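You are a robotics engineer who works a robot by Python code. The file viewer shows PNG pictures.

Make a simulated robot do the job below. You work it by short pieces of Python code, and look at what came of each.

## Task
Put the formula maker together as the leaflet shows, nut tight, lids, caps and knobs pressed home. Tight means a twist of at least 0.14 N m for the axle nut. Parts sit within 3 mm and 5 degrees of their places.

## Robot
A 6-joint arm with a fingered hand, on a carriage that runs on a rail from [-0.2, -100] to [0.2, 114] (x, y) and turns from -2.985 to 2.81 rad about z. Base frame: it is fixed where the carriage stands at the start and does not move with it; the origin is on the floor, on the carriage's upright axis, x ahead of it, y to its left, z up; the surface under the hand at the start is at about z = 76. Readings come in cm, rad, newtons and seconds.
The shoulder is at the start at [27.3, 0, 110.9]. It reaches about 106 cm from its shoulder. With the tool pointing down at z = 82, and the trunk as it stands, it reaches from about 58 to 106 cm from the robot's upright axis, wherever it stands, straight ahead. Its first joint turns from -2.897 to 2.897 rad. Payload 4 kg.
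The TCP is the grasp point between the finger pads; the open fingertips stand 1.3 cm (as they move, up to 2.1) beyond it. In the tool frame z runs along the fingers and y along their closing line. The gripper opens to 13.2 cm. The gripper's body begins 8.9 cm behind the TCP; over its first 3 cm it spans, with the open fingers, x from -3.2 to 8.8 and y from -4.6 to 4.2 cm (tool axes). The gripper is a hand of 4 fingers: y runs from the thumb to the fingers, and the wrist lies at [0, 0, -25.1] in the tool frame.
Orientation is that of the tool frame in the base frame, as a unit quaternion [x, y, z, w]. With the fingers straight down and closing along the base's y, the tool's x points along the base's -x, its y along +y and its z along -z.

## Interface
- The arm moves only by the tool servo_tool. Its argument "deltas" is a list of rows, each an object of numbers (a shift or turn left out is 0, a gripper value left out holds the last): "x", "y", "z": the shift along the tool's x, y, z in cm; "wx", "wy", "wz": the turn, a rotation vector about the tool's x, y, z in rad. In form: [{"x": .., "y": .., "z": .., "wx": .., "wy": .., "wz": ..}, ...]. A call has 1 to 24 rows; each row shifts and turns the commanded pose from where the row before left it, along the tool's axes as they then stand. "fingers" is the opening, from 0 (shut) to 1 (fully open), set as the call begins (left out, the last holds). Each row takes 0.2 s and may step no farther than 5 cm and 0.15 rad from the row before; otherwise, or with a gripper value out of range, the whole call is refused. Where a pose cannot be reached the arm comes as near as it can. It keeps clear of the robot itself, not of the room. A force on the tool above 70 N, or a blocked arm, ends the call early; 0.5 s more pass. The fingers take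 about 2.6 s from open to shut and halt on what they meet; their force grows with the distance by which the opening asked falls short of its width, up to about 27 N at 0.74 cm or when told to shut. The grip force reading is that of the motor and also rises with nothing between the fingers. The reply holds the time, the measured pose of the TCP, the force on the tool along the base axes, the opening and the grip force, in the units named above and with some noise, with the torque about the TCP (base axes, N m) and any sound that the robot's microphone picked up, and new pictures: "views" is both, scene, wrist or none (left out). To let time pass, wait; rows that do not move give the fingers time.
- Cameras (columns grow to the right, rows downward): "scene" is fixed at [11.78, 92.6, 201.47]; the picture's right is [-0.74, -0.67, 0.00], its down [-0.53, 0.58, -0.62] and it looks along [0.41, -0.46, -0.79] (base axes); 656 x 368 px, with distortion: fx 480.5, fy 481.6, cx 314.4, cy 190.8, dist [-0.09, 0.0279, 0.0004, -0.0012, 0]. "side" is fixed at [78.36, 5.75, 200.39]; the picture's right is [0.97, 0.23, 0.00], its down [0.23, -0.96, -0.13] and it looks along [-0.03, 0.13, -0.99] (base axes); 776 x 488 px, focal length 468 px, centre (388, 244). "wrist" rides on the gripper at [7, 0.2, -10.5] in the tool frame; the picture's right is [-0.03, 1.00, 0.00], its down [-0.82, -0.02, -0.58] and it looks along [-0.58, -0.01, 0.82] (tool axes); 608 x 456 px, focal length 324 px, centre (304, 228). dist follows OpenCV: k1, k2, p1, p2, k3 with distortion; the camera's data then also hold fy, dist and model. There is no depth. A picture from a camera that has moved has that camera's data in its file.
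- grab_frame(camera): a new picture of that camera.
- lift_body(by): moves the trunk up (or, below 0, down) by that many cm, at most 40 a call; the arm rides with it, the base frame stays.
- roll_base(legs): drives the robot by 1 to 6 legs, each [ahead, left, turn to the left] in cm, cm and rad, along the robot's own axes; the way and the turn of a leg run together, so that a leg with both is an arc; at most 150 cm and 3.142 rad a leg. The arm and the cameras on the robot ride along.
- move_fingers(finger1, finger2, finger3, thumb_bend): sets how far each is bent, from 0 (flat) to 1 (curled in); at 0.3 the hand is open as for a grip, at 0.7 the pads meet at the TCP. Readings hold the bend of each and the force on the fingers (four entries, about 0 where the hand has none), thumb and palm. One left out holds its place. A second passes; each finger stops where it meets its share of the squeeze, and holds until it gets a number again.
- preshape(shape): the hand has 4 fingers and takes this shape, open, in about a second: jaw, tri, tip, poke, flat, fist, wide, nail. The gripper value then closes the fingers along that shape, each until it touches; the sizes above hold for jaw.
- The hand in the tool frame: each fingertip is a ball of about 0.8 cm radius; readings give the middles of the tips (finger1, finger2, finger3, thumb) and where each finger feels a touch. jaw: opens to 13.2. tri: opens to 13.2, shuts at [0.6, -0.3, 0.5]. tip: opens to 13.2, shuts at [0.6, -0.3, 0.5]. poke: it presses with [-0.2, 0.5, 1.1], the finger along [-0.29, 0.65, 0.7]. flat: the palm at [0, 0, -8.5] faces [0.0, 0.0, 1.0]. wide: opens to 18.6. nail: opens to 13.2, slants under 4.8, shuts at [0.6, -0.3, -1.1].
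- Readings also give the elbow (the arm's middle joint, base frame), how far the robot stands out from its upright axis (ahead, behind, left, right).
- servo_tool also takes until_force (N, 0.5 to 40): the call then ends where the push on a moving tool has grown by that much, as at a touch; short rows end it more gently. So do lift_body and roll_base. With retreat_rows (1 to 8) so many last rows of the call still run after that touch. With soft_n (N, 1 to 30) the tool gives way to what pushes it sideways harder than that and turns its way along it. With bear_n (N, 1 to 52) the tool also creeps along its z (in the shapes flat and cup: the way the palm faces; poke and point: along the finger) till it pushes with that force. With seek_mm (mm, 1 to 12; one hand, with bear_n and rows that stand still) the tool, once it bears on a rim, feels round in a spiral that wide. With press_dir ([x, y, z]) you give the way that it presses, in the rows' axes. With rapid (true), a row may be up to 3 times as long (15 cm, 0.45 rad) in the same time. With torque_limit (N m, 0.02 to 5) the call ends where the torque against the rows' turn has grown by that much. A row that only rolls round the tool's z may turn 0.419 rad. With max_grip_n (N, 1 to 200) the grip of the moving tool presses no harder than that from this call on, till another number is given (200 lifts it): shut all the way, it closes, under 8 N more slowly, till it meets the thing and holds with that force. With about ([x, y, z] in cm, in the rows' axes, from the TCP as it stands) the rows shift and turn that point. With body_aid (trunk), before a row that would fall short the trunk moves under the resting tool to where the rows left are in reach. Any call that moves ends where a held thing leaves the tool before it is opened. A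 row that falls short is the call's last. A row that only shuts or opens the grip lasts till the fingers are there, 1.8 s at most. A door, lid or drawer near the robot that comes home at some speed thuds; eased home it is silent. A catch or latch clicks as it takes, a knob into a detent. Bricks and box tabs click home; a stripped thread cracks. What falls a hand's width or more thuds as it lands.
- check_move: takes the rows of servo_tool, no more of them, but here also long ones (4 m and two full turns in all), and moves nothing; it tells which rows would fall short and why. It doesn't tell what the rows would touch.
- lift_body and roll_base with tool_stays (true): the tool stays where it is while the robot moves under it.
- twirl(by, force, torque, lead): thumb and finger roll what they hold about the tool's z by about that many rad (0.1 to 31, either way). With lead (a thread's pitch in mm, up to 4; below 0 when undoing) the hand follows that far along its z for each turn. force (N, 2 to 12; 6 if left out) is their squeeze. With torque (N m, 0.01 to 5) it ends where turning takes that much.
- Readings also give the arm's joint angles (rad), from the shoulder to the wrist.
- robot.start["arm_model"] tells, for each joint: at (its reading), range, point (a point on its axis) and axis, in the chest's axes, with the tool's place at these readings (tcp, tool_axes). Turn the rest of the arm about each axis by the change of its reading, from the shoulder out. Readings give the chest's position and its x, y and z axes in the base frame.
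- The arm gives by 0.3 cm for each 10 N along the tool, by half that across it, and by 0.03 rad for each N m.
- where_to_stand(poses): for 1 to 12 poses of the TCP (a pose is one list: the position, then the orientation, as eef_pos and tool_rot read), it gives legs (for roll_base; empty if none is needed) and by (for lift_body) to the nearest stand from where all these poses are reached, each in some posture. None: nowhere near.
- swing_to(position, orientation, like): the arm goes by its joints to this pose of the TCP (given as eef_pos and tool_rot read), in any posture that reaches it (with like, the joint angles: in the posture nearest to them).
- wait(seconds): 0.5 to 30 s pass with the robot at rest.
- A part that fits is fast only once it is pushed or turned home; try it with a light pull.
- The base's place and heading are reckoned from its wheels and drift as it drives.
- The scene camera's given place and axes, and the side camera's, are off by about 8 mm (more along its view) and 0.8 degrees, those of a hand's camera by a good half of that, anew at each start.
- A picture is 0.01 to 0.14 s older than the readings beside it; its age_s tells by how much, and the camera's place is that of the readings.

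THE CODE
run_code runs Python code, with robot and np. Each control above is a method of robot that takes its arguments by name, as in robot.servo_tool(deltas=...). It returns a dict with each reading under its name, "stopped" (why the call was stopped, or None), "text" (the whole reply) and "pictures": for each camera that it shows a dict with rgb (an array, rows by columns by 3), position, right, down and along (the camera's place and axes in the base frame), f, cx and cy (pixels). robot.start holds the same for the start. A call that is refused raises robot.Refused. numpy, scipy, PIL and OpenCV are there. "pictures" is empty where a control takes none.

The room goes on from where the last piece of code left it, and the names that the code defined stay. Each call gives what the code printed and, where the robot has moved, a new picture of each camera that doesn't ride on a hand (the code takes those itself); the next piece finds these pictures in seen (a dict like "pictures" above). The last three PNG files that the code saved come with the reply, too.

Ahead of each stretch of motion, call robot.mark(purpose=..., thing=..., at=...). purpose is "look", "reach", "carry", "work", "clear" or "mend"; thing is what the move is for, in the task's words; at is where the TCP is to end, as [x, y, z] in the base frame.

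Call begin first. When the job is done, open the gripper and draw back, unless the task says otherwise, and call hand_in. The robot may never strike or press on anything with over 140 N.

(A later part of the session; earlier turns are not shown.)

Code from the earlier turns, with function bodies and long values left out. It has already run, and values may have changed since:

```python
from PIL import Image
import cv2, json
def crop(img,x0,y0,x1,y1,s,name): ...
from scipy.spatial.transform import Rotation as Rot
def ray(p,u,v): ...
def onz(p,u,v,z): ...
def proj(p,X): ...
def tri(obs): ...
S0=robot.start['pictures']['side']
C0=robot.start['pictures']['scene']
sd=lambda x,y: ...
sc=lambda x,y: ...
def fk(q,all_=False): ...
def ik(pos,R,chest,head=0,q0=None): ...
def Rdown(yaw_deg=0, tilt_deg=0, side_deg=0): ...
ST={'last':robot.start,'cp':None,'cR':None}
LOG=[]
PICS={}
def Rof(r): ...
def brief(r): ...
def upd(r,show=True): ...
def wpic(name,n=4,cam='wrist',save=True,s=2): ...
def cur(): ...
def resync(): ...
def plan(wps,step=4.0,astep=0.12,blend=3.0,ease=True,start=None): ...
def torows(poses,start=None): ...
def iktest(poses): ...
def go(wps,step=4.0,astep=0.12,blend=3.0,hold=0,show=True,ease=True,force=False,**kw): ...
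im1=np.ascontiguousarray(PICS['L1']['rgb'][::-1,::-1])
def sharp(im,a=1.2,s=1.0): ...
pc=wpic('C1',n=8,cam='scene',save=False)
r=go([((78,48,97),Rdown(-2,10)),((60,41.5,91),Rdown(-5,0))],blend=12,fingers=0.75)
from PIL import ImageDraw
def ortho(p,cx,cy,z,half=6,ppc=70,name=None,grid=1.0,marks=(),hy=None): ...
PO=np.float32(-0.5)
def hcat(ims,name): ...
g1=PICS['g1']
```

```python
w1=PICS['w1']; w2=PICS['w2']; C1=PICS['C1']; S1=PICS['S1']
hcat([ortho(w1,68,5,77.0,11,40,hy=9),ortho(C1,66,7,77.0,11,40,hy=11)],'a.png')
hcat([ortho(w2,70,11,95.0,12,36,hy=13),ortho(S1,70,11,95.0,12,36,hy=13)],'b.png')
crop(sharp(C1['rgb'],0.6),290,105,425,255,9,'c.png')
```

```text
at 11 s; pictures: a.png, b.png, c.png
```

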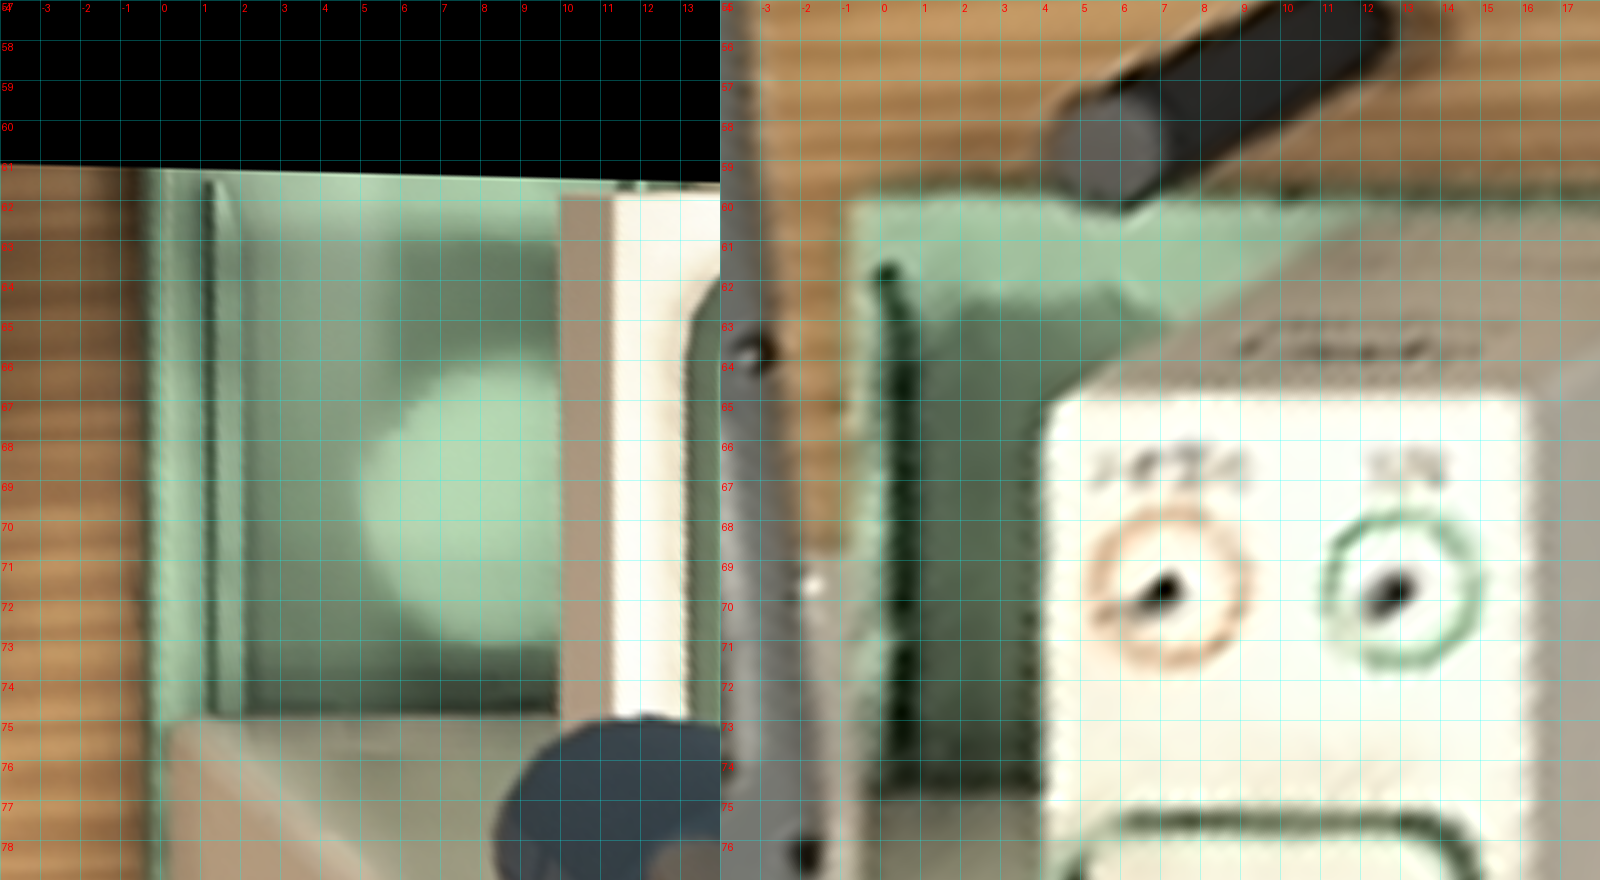

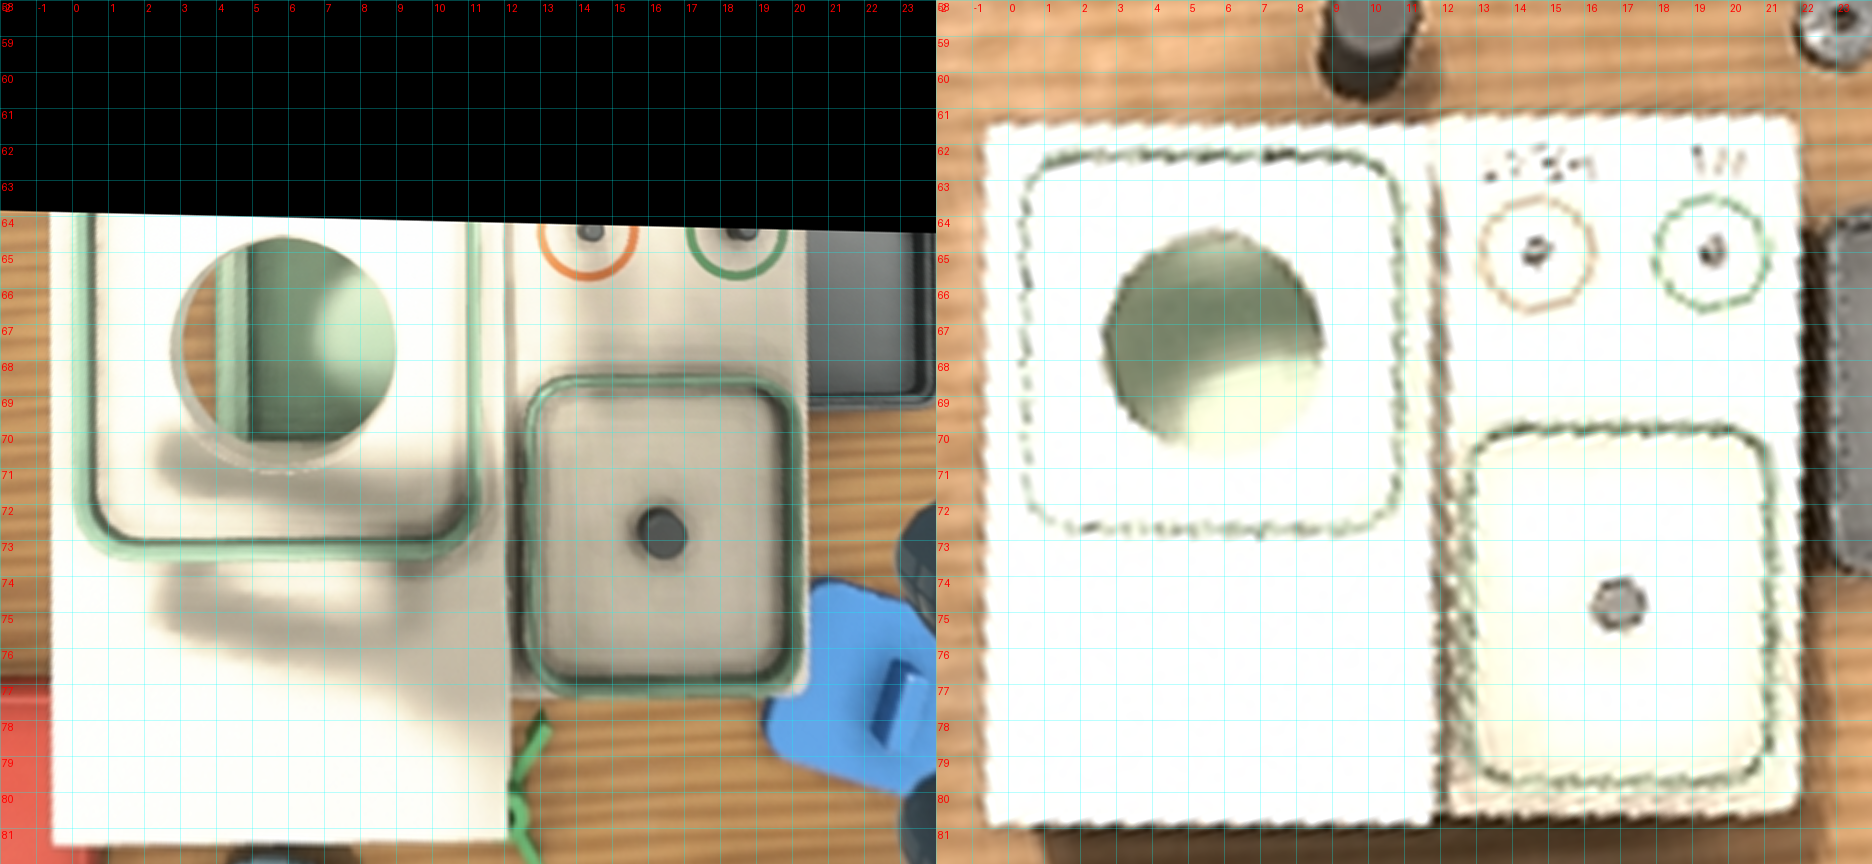

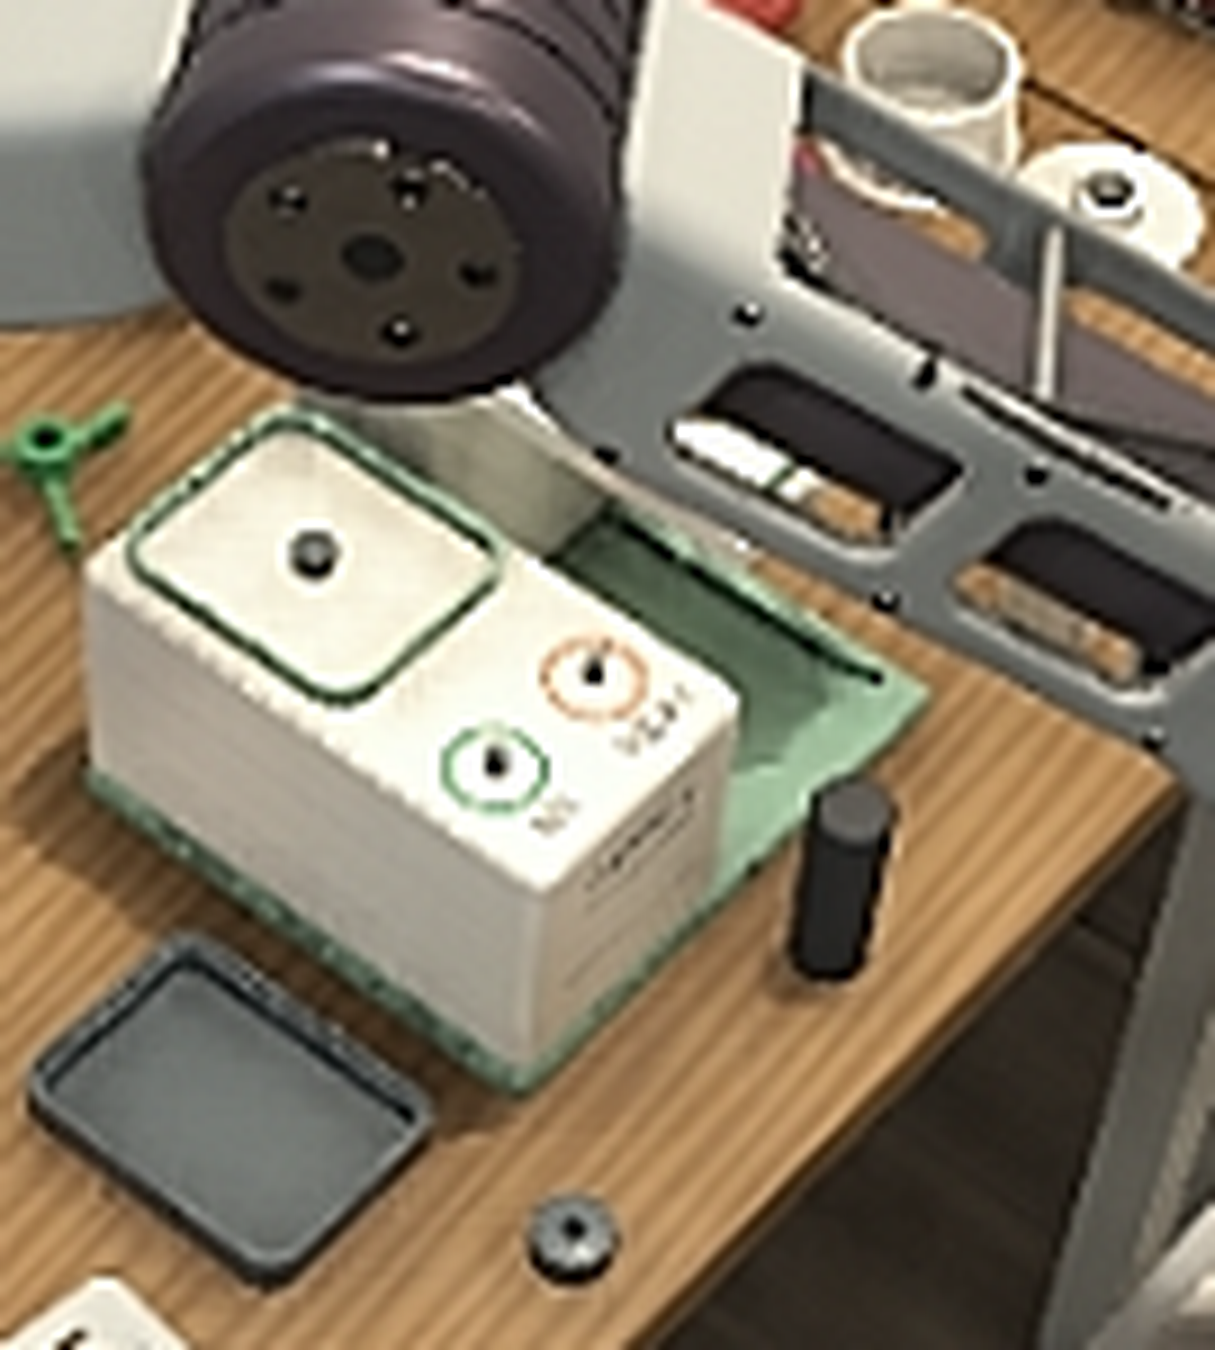

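```python
def toolcam(dpos=(0,0,0),drot=(0,0,0)):
    Rc=np.array([[-0.0246,0.9997,-0.0012],[0,0,0],[-0.5772,-0.0132,0.8165]]); Rc[2]/=np.linalg.norm(Rc[2]); Rc[0]-=Rc[2]*(Rc[0]@Rc[2]); Rc[0]/=np.linalg.norm(Rc[0]); Rc[1]=np.cross(Rc[2],Rc[0])
    Rc=Rc@Rot.from_rotvec(drot).as_matrix().T
    return dict(position=np.array([7.05,0.16,-10.5])+dpos,right=Rc[0],down=Rc[1],along=Rc[2],f=324.5,cx=304.,cy=228.)
TC=toolcam()
def overlay(p,pts_list,box=None,s=3,name='o.png',cam=None,cols=None):
    box=box or (0,0,p['rgb'].shape[1],p['rgb'].shape[0])
    I=Image.fromarray(p['rgb']).crop(box).resize((int((box[2]-box[0])*s),int((box[3]-box[1])*s)),Image.BICUBIC); d=ImageDraw.Draw(I)
    cols=cols or [(255,0,255),(0,255,0),(255,255,0),(0,255,255),(255,0,0)]
    for k,pts in enumerate(pts_list):
        for u,v in proj(cam or p,pts):
            u=(u-box[0])*s;v=(v-box[1])*s; d.ellipse([u-1,v-1,u+1,v+1],fill=cols[k%len(cols)])
    if name: I.save(name)
    return I
def sph(c,r,cam):
    c=np.array(c,float); d=c-cam['position']; L=np.linalg.norm(d); d/=L; a=np.cross(d,[0.3,0.2,1]);a/=np.linalg.norm(a);b=np.cross(d,a)
    t=np.linspace(0,2*np.pi,40); rr=r*np.sqrt(1-r*r/L/L)
    return np.vstack([c,c-d*r*r/L+rr*(np.outer(np.cos(t),a)+np.outer(np.sin(t),b))])
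tips0=[[1.8,7.4,.5],[-1.8,7.4,.5],[-1.8,-7.4,.5],[1.8,-7.4,.5]]
overlay(w1,[sph(t,.8,TC) for t in tips0],(0,100,608,340),2.8,'a.png',TC)
overlay(g1,[sph(t,.8,TC) for t in ST['last']['fingertips']],(0,100,608,340),2.8,'b.png',TC)
C2=wpic('C2',n=8,cam='scene',save=False); S2=wpic('S2',n=8,cam='side',save=False)
p,R=np.array(ST['last']['eef_pos']),Rof(ST['last'])
ax=[p+R@np.array([0,0,-k]) for k in range(0,26,5)]
hcat([overlay(C2,[ax,[p+R@np.array(t) for t in ST['last']['fingertips']]],(270,160,350,275),9,None),overlay(S2,[ax,[p+R@np.array(t) for t in ST['last']['fingertips']]],(300,70,390,190),8,None)],'c.png')
```

```text
at 11 s; pictures: a.png, b.png, c.png
```

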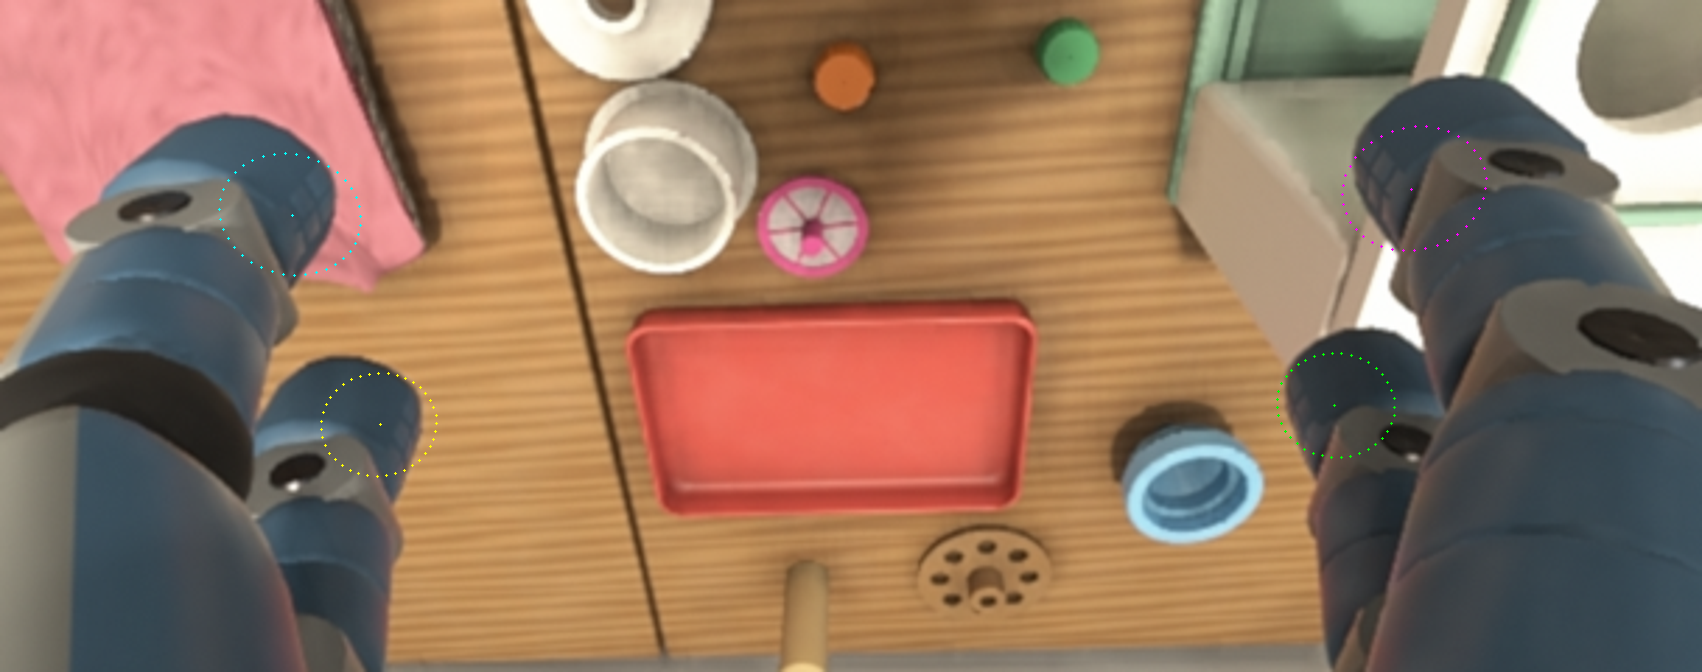

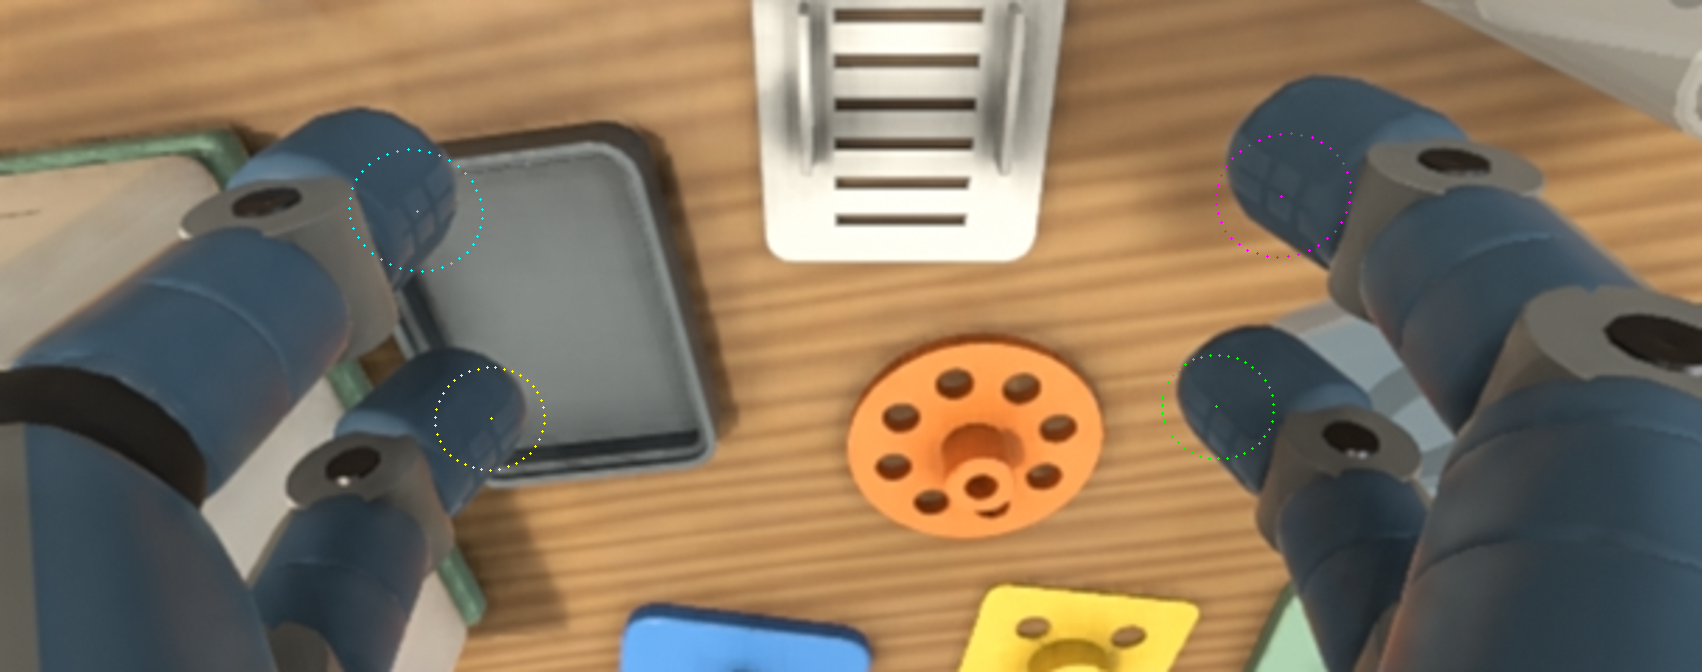

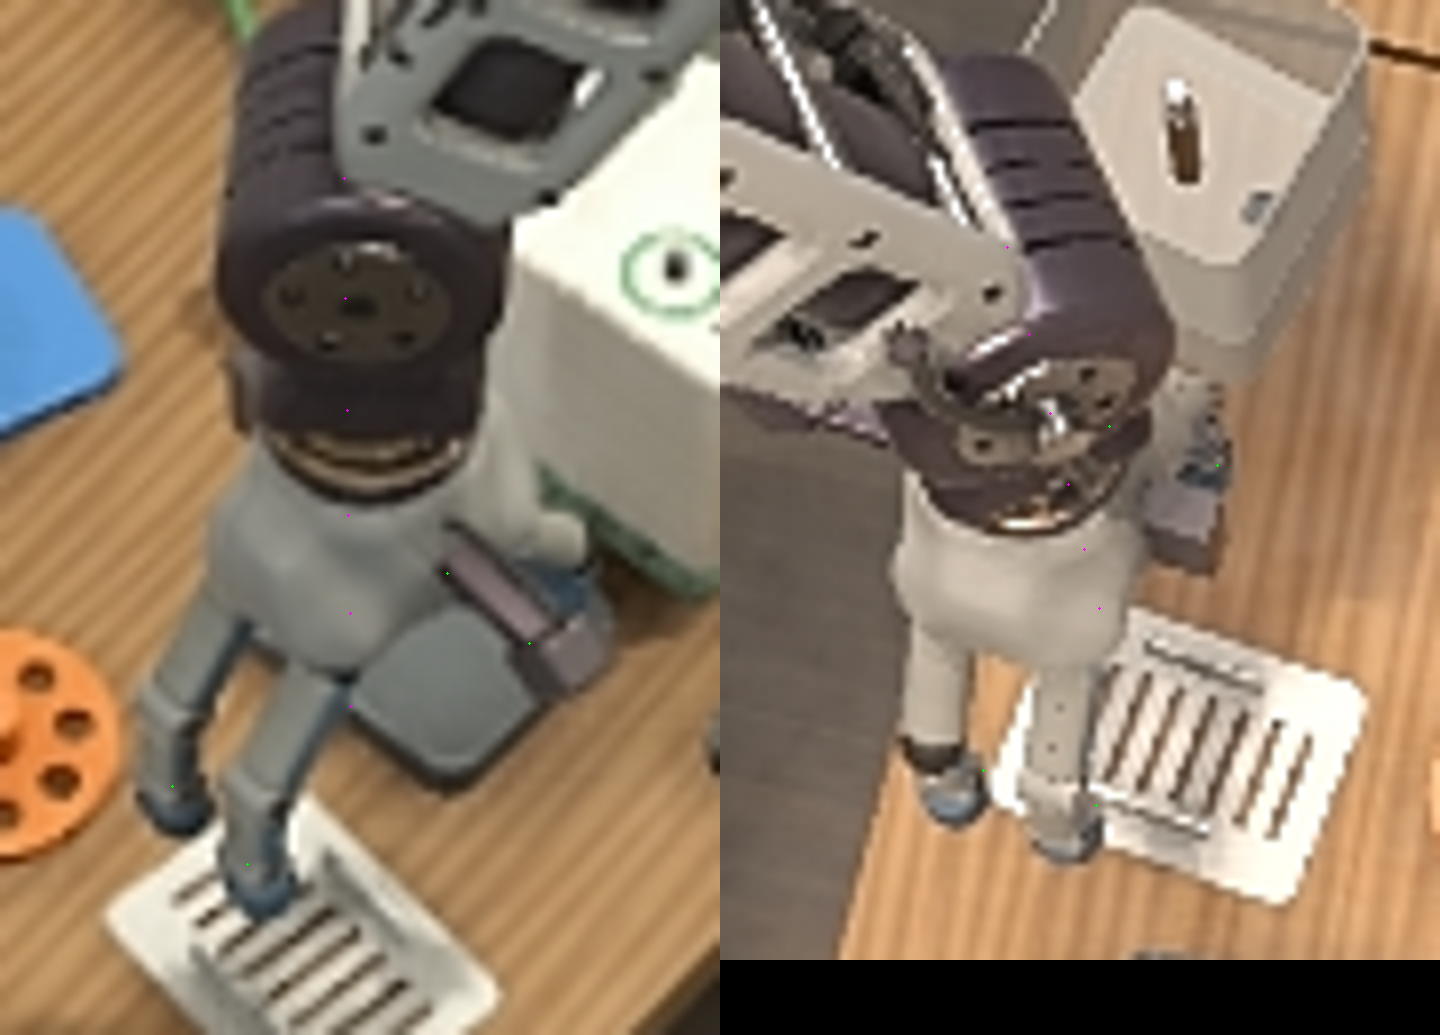

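```python
for i in range(5):
    r=robot.grab_frame(camera='wrist'); p=r['pictures']['wrist']; print(p['position'].tolist(),p['along'].tolist(),p['right'].tolist(),p['age_s'])
import time
time.sleep(0.5)
for i in range(2):
    r=robot.grab_frame(camera='wrist'); p=r['pictures']['wrist']; print(p['position'].tolist(),p['along'].tolist(),p['right'].tolist(),p['age_s'])
for l in LOG:
    q=np.array(l['joint angles']); p,R=fk(q); print(l['eef_pos'],np.round(p+[27.33,16.05,110.92],2),l['chest position'],l['robot x, y, heading'],np.round(Rot.from_matrix(R@Rof(l).T).as_rotvec(),4).tolist())
for k in ['w1','w2','L1','L2','g1']:
    p=PICS[k]; t,R=fk(np.array(p['q'])); t=t+[27.33,16.05,110.92]; print(k,R.T@(p['position']-t), np.round(R.T@p['along'],4).tolist(),np.round(R.T@p['right'],4).tolist())
print(robot.start['text'])
```

```text
[52.76, 42.11, 101.57] [0.5785, -0.0647, -0.8131] [0.1129, 0.9937, 0.0012] 0.026
[52.76, 42.11, 101.57] [0.5785, -0.0647, -0.8131] [0.1129, 0.9937, 0.0012] 0.026
[52.76, 42.11, 101.57] [0.5785, -0.0647, -0.8131] [0.1129, 0.9937, 0.0012] 0.026
[52.76, 42.11, 101.57] [0.5785, -0.0647, -0.8131] [0.1129, 0.9937, 0.0012] 0.026
[52.76, 42.11, 101.57] [0.5785, -0.0647, -0.8131] [0.1129, 0.9937, 0.0012] 0.026
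[52.76, 42.11, 101.57] [0.5785, -0.0647, -0.8131] [0.1129, 0.9937, 0.0012] 0.026
[52.76, 42.11, 101.57] [0.5785, -0.0647, -0.8131] [0.1129, 0.9937, 0.0012] 0.026
[67.81, -15.64, 108.21] [ 67.8  -15.69 108.22] [27.33, 16.05, 110.89] [-0.0, 16.1, -0.003] [0.0016, -0.0006, 0.0001]
[71.04, 9.82, 107.11] [ 71.07   9.75 107.05] [27.36, 15.96, 110.99] [0.01, 15.88, -0.0] [0.002, -0.0007, 0.0001]
[97.31, 33.39, 93.05] [97.38 33.37 93.03] [27.35, 15.96, 111.0] [0.01, 15.88, -0.0] [0.0005, 0.0009, 0.0024]
[97.65, 53.21, 93.16] [97.51 53.05 92.99] [27.36, 15.96, 110.99] [0.01, 15.88, -0.0] [-0.0016, 0.0023, -0.0]
[59.84, 41.29, 91.14] [59.92 41.27 91.09] [27.36, 15.96, 111.0] [0.01, 15.88, -0.0] [0.0013, -0.003, 0.0006]
w1 [  7.09   0.15 -10.48] [-0.576, -0.0146, 0.8172] [-0.0258, 0.9997, -0.0004]
w2 [  6.99   0.16 -10.57] [-0.5767, -0.0148, 0.8169] [-0.0242, 0.9997, 0.0011]
L1 [  7.14   0.2  -10.6 ] [-0.5778, -0.0151, 0.816] [-0.0268, 0.9997, -0.0005]
L2 [  6.97   0.4  -10.61] [-0.5782, -0.0136, 0.8156] [-0.0258, 0.9996, -0.0017]
g1 [  7.16   0.21 -10.52] [-0.578, -0.0141, 0.8159] [-0.0237, 0.9998, 0.0005]
clock: 0.0
eef_pos: [67.73, -31.69, 108.25]
tool_rot: [0.0, 1.0, -0.001, 0.0]
contact_force: [-1.3, -0.1, 0.2]
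ft_torque: [0.01, 0.01, 0.0]
finger_gap: 13.18
grip_force: 0.1
shape: jaw
bend: [0.3, 0.3, 0.3, 0.3]
finger forces: [0.0, 0.0, 0.0, 0.0, 0.0, 0.0]
fingertips: [[1.73, 7.4, 0.49], [-1.8, 7.34, 0.59], [-1.74, -7.44, 0.44], [1.79, -7.41, 0.52]]
joint angles: [0.665, 0.326, 0.0, 1.801, 0.0, 1.014, -2.236]
elbow: [41.19, -10.74, 150.15]
trunk travel left (down, up): [-42.5, 20.3]
robot x, y, heading: [0.02, -0.11, -0.003]
stands out: [73.9, 30.0, 137.0, 123.1]
chest position: [27.33, -0.0, 110.92]
chest axes: [[1.0, 0.0, 0.0], [0.0, 1.0, 0.0], [0.0, 0.0, 1.0]]
at 11 s; pictures: none, as the robot has not moved
```

```python
CH=np.array([27.33,16.0,110.95])
TC0=toolcam()
def fuse(p):
    """best tool pose for a wrist picture from joints, pose reading and camera reading"""
    t1,R1=fk(np.array(p['q'])); t1=t1+p.get('ch',CH)
    t2,R2=p['tcp'],p['R']
    Mc=np.array([p['right'],p['down'],p['along']]).T; Mt=np.array([TC0['right'],TC0['down'],TC0['along']]).T
    R3=Rot.from_matrix(Mc@Mt.T).as_matrix()
    R=Rot.from_matrix([R1,R2,R3]).mean(weights=[2,1,1]).as_matrix()
    t3=p['position']-R@TC0['position']
    return (t1+t2+t3)/3,R
def setcam(p,tc=None):
    tc=tc or TC
    if 'raw' not in p: p['raw']={k:p[k] for k in('position','right','down','along')}; p['T'],p['Q']=fuse(p)
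    t,R=p['T'],p['Q']
    p['position']=t+R@tc['position']
    for k in('right','down','along'): p[k]=R@tc[k]
    return p
def wp(name,n=4,save=True,s=2):
    p=wpic(name,n,save=save,s=s); p['ch']=CH.copy(); p['tips']=np.array(ST['last']['fingertips']); return setcam(p)
for k in ['w1','w2','L1','L2','g1']: setcam(PICS[k])
ST['cp']=PICS['g1']['T'].copy()
robot.mark(purpose='reach',thing='drip tray grate',at=[61.4,42.7,77.7])
r=go([((61.4,42.65,84),Rdown(-6.5)),((61.4,42.65,79.8),None)],step=2.5,fingers=0.55)
p=wp('g2'); print(p['T'],r['fingertips'])
```

```text
t=12.9 pos=[61.47, 42.8, 79.67] z_ax=[-0.002, -0.004, -1.0] yaw=-6.7 F=[0.5, 0.1, 0.2] T=[-0.02, -0.03, 0.03] gap=7.25 grip=0.0 ff=[0.1, 0.0, 0.0, 0.0, 0.0, 0.0]
   | joints allow a turn about the tool's z of: [3.84, -2.269]
[61.5  42.68 79.62] [[1.82, 4.41, 0.58], [-1.78, 4.47, 0.63], [-1.73, -4.37, 0.61], [1.74, -4.4, 0.56]]
at 13 s; pictures: scene, side, g2.png
```

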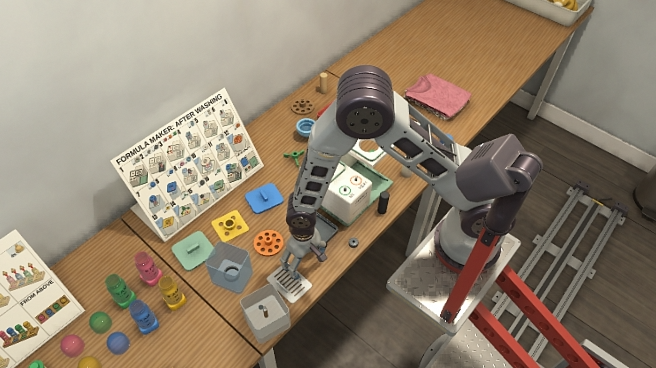

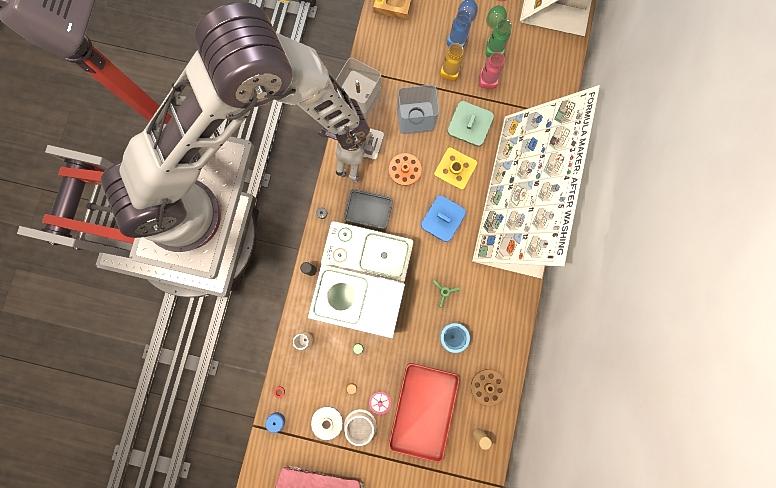

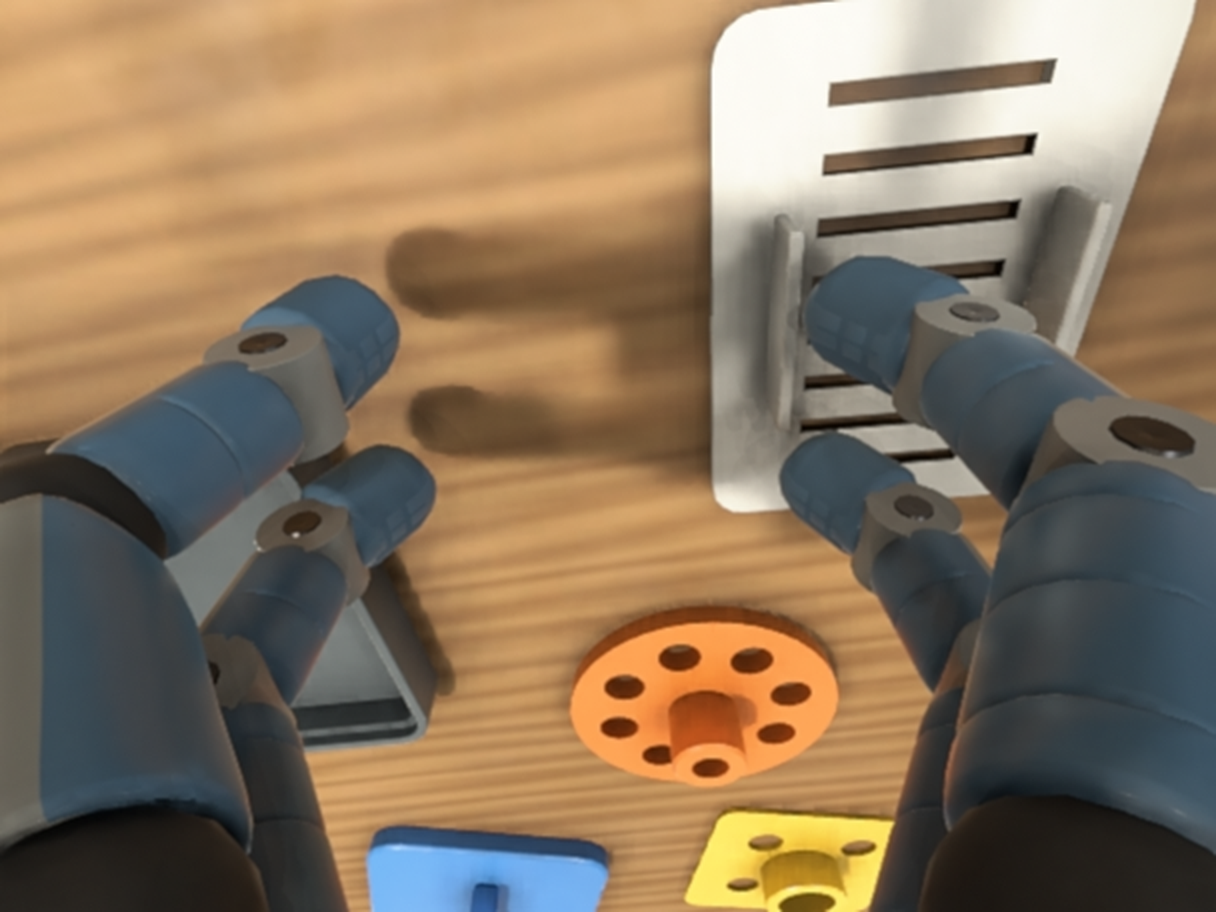

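```python
g2=PICS['g2']
hcat([ortho(g2,61,49.5,76.25,7,55),ortho(g2,61,49.5,77.5,7,55)],'a.png')
C3=wpic('C3',n=4,cam='scene',save=False); S3=wpic('S3',n=4,cam='side',save=False)
d=np.abs(C3['rgb'].astype(int)-C0['rgb']).astype(np.uint8); 
hcat([crop(C3['rgb'],150,60,470,350,2.5,'t.png'),crop(np.clip(d.astype(int)*3,0,255),150,60,470,350,2.5,'t.png')],'b.png')
import os; os.remove('t.png')
print(ST['last']['text'])
```

```text
clock: 12.9
eef_pos: [61.47, 42.8, 79.67]
tool_rot: [0.058, 0.998, -0.002, -0.001]
contact_force: [0.5, 0.1, 0.2]
ft_torque: [-0.02, -0.03, 0.03]
finger_gap: 7.25
grip_force: 0.0
shape: jaw
bend: [0.48, 0.48, 0.48, 0.48]
finger forces: [0.1, 0.0, 0.0, 0.0, 0.0, 0.0]
fingertips: [[1.82, 4.41, 0.58], [-1.78, 4.47, 0.63], [-1.73, -4.37, 0.61], [1.74, -4.4, 0.56]]
joint angles: [-0.663, 0.714, 0.0, 2.194, -0.005, 0.237, -0.785]
elbow: [51.48, 35.28, 140.27]
joints allow a turn about the tool's z of: [3.84, -2.269]
trunk travel left (down, up): [-42.5, 20.3]
robot x, y, heading: [0.01, 15.88, -0.0]
stands out: [67.6, 30.0, 120.9, 139.2]
chest position: [27.35, 15.96, 111.0]
chest axes: [[1.0, 0.0001, 0.0], [-0.0001, 1.0, 0.0], [0.0, 0.0, 1.0]]
at 13 s; pictures: a.png, b.png
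```

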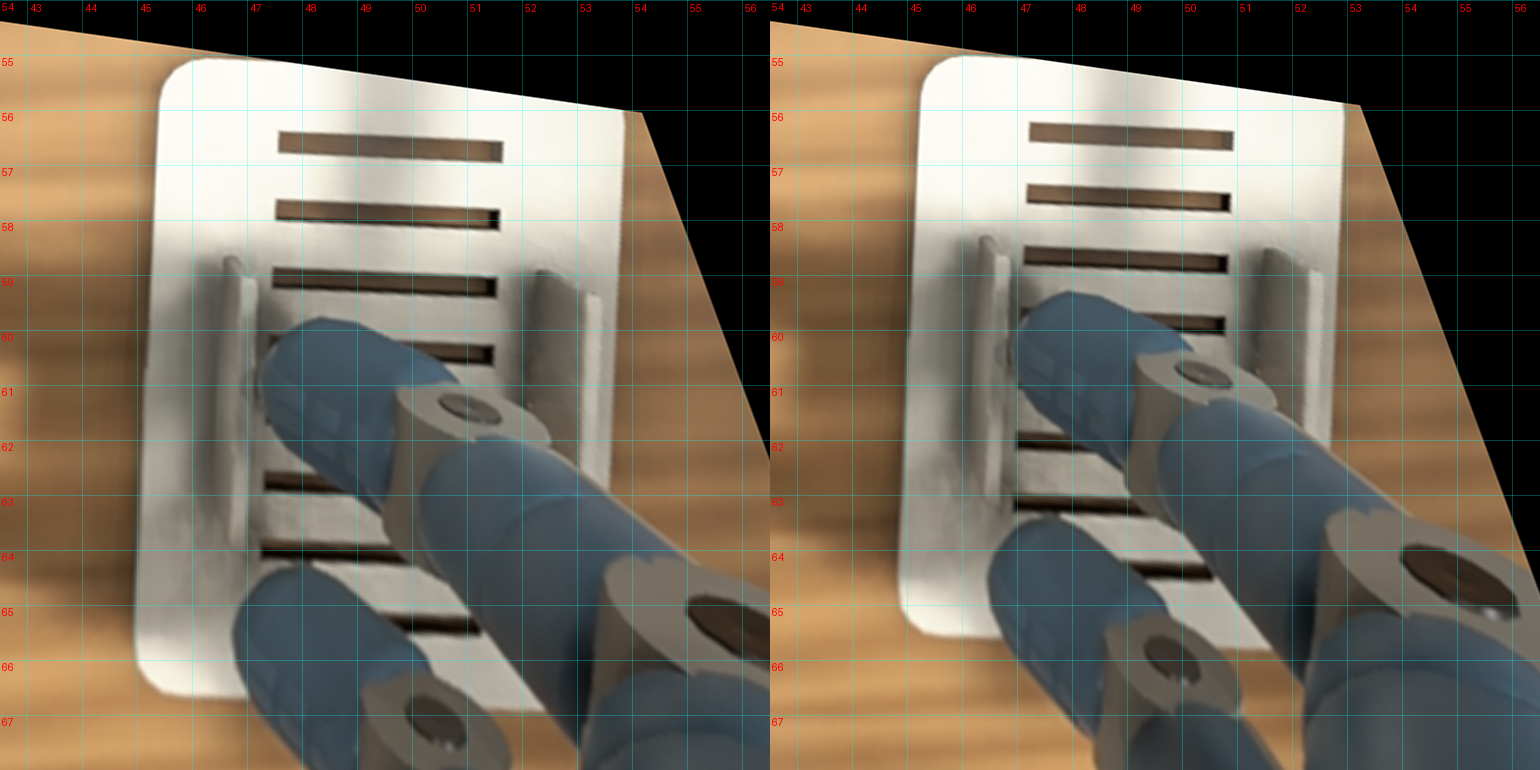

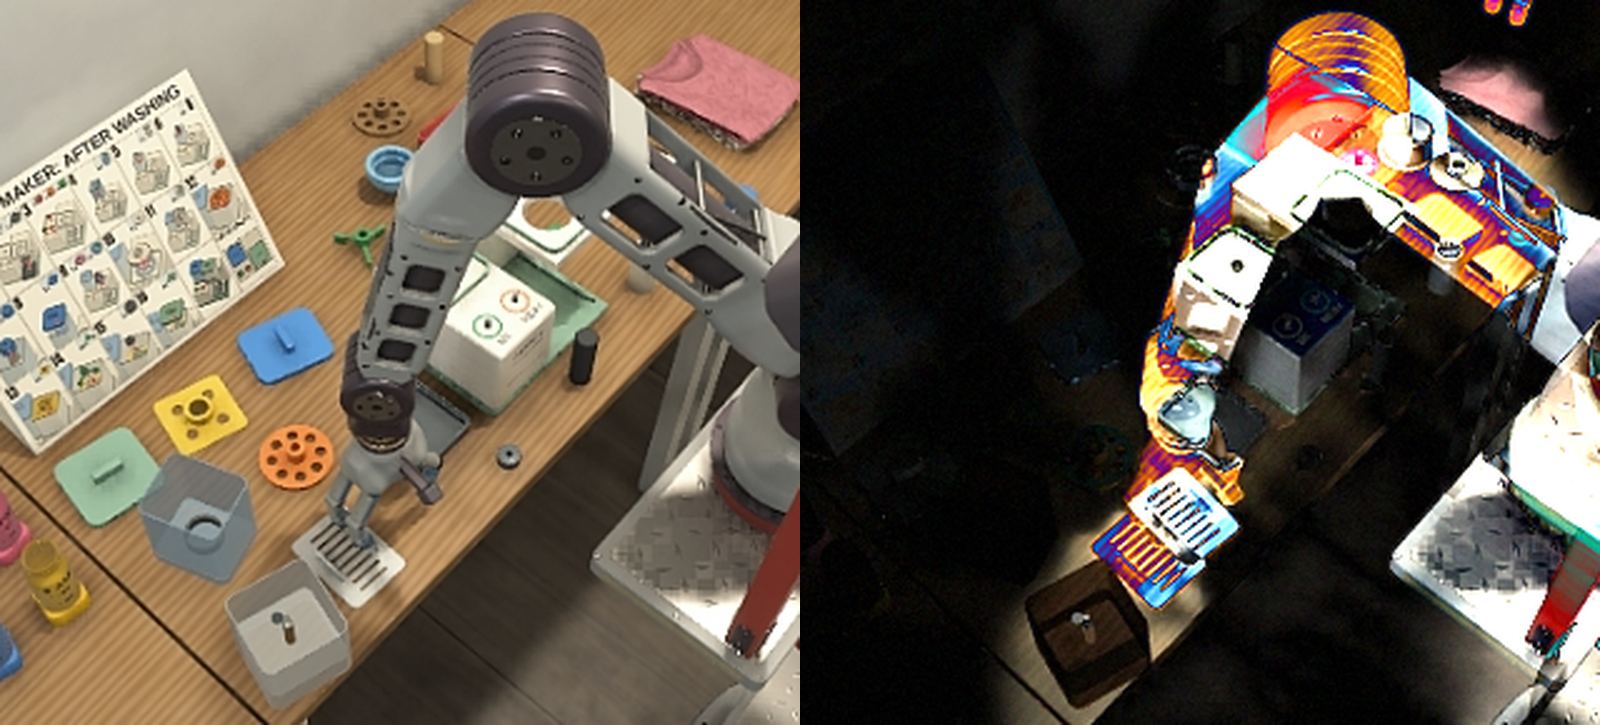

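```python
TC=toolcam((0,0.08,0.45))
for k in ['w1','w2','L1','L2','g1','g2']: setcam(PICS[k])
ST['cp']=0.5*(ST['cp']+PICS['g2']['T'])
robot.mark(purpose='mend',thing='drip tray grate',at=[60.8,49.3,77.8])
r=go([((61.1,46,80.8),Rdown(-4.5)),((60.8,49.3,80.4),Rdown(-2.5)),((60.8,49.3,78.6),None)],step=2.0,blend=1.2,fingers=0.53)
p=wp('g3'); print(p['T'],r['fingertips'])
ortho(p,61,49.5,76.25,7,55,'a.png')
```

```text
t=14.6 pos=[60.8, 49.61, 78.37] z_ax=[0.006, -0.004, -1.0] yaw=-2.4 F=[0.0, -0.4, 1.0] T=[0.01, -0.07, 0.02] gap=6.93 grip=0.1 ff=[0.1, 0.1, 0.0, 0.1, 0.0, 0.0]
   | joints allow a turn about the tool's z of: [3.665, -2.269]
[60.84 49.51 78.43] [[1.8, 4.33, 0.55], [-1.8, 4.3, 0.5], [-1.75, -4.25, 0.51], [1.75, -4.28, 0.52]]
at 15 s; pictures: scene, side, g3.png, a.png
```

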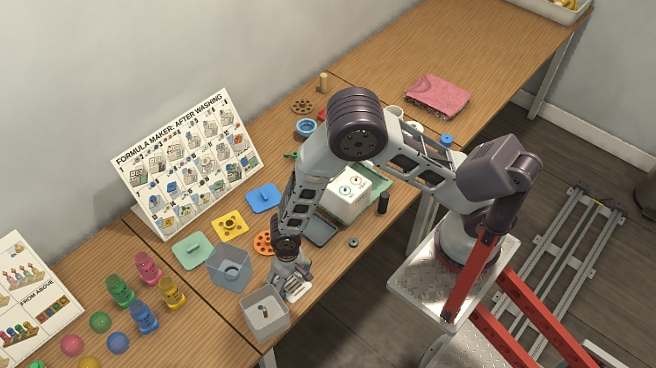

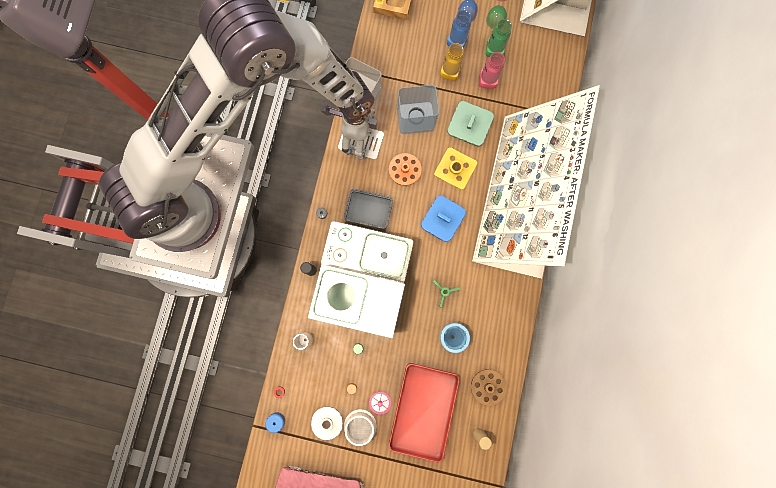

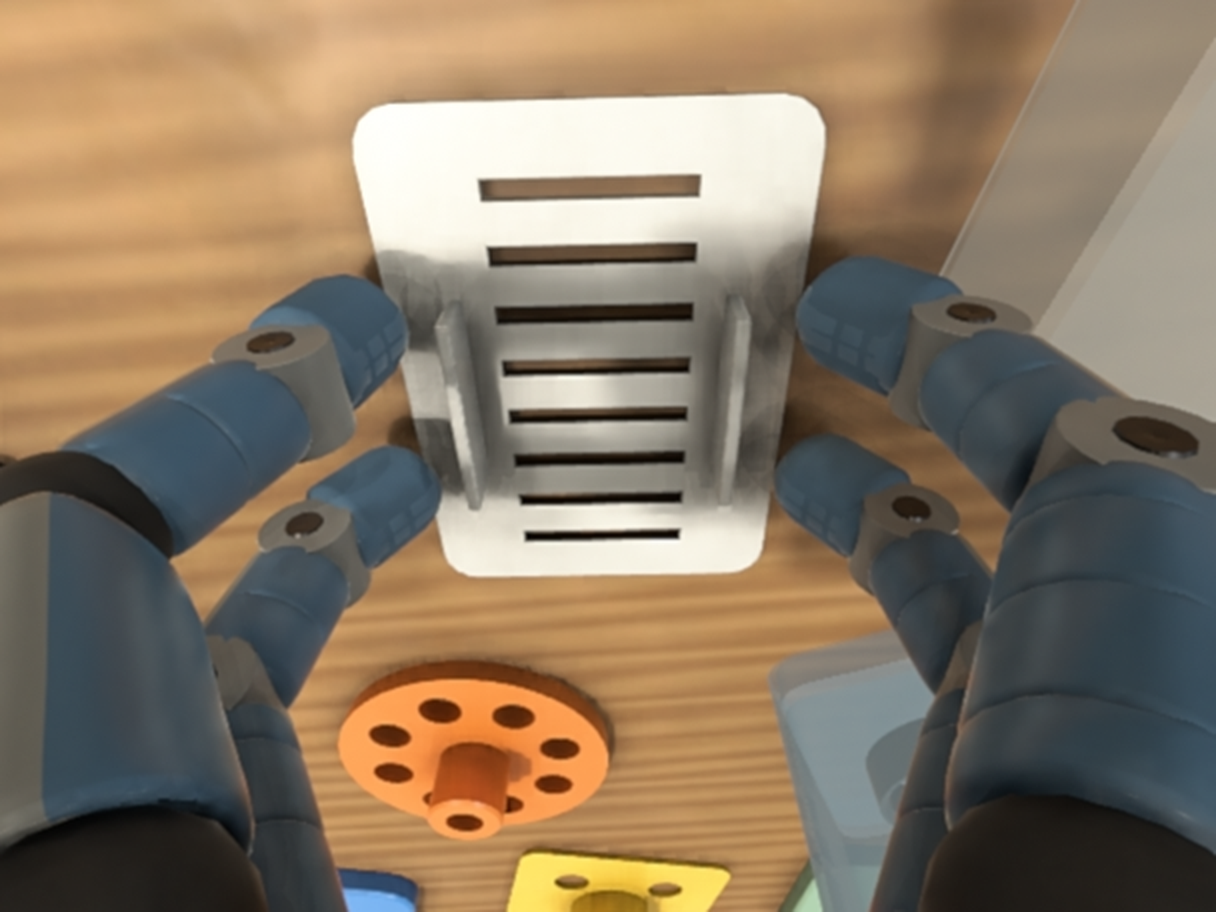

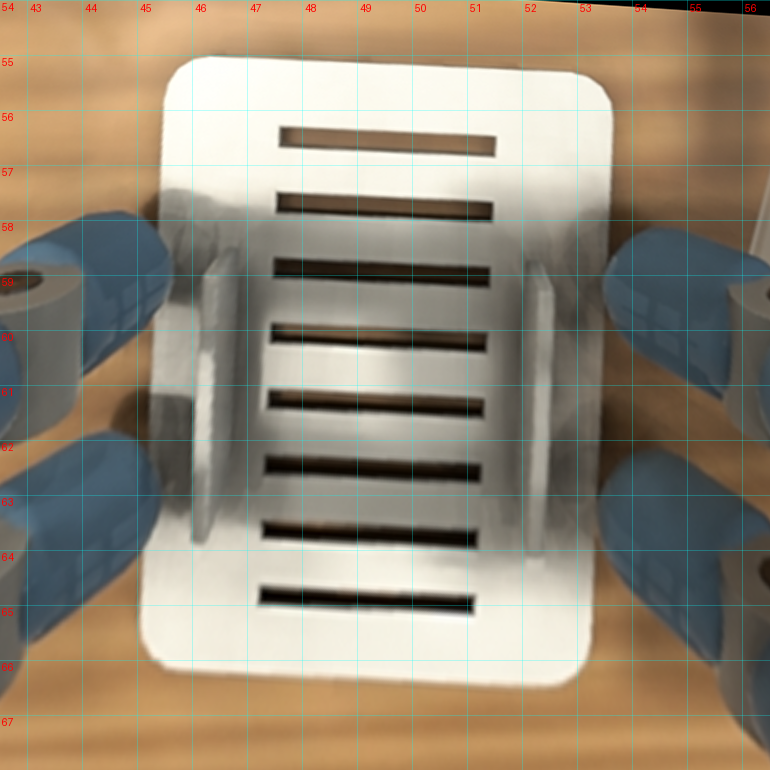

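```python
def grip(f,n=1,**kw):
    r=robot.servo_tool(deltas=[{}]*n,fingers=f,**kw); upd(r)
    if r['stopped'] or 'bear_n' in kw: resync()
    return r
robot.mark(purpose='reach',thing='drip tray grate',at=[60.8,49.35,77.8])
r=go([((60.75,49.15,77.95),None)],step=0.5)
r=grip(0.0,max_grip_n=10)
print(r['text'])
p=wp('g4'); print(p['T'])
```

```text
t=15.3 pos=[60.82, 49.33, 77.77] z_ax=[0.008, -0.0, -1.0] yaw=-2.4 F=[0.6, 1.1, -0.7] T=[0.02, 0.05, -0.01] gap=6.93 grip=0.0 ff=[0.1, 0.1, 0.0, 0.1, 0.0, 0.1]
   | joints allow a turn about the tool's z of: [3.665, -2.269]
t=16.8 pos=[60.82, 49.33, 77.79] z_ax=[0.008, -0.0, -1.0] yaw=-2.4 F=[-0.6, -0.2, 0.3] T=[-0.01, 0.0, 0.01] gap=5.15 grip=9.6 ff=[8.2, 7.7, 9.1, 0.0, 6.4, 0.1]
   | mean force: [0.08, 0.07, 0.21] | touch: [[1.81, 2.86, 0.6], [-1.78, 2.88, 0.51], [-1.78, -2.96, 0.51], [1.78, -2.82, 0.37]] | joints allow a turn about the tool's z of: [3.665, -2.269]
clock: 16.8
eef_pos: [60.82, 49.33, 77.79]
tool_rot: [0.021, 1.0, 0.0, 0.004]
contact_force: [-0.6, -0.2, 0.3]
mean force: [0.08, 0.07, 0.21]
ft_torque: [-0.01, 0.0, 0.01]
finger_gap: 5.15
grip_force: 9.6
shape: jaw
bend: [0.54, 0.54, 0.54, 0.55]
finger forces: [8.2, 7.7, 9.1, 0.0, 6.4, 0.1]
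fingertips: [[1.81, 3.4, 0.48], [-1.75, 3.39, 0.52], [-1.87, -3.4, 0.51], [1.85, -3.22, 0.36]]
touch: [[1.81, 2.86, 0.6], [-1.78, 2.88, 0.51], [-1.78, -2.96, 0.51], [1.78, -2.82, 0.37]]
joint angles: [-0.784, 0.787, 0.0, 2.075, -0.019, 0.276, -0.728]
elbow: [50.62, 39.52, 137.81]
joints allow a turn about the tool's z of: [3.665, -2.269]
trunk travel left (down, up): [-42.5, 20.3]
robot x, y, heading: [0.01, 15.88, -0.0]
stands out: [66.8, 30.0, 120.9, 139.2]
chest position: [27.36, 15.96, 110.99]
chest axes: [[1.0, 0.0001, 0.0], [-0.0001, 1.0, 0.0], [0.0, 0.0, 1.0]]
[60.84 49.27 77.84]
at 17 s; pictures: scene, side, g4.png
```

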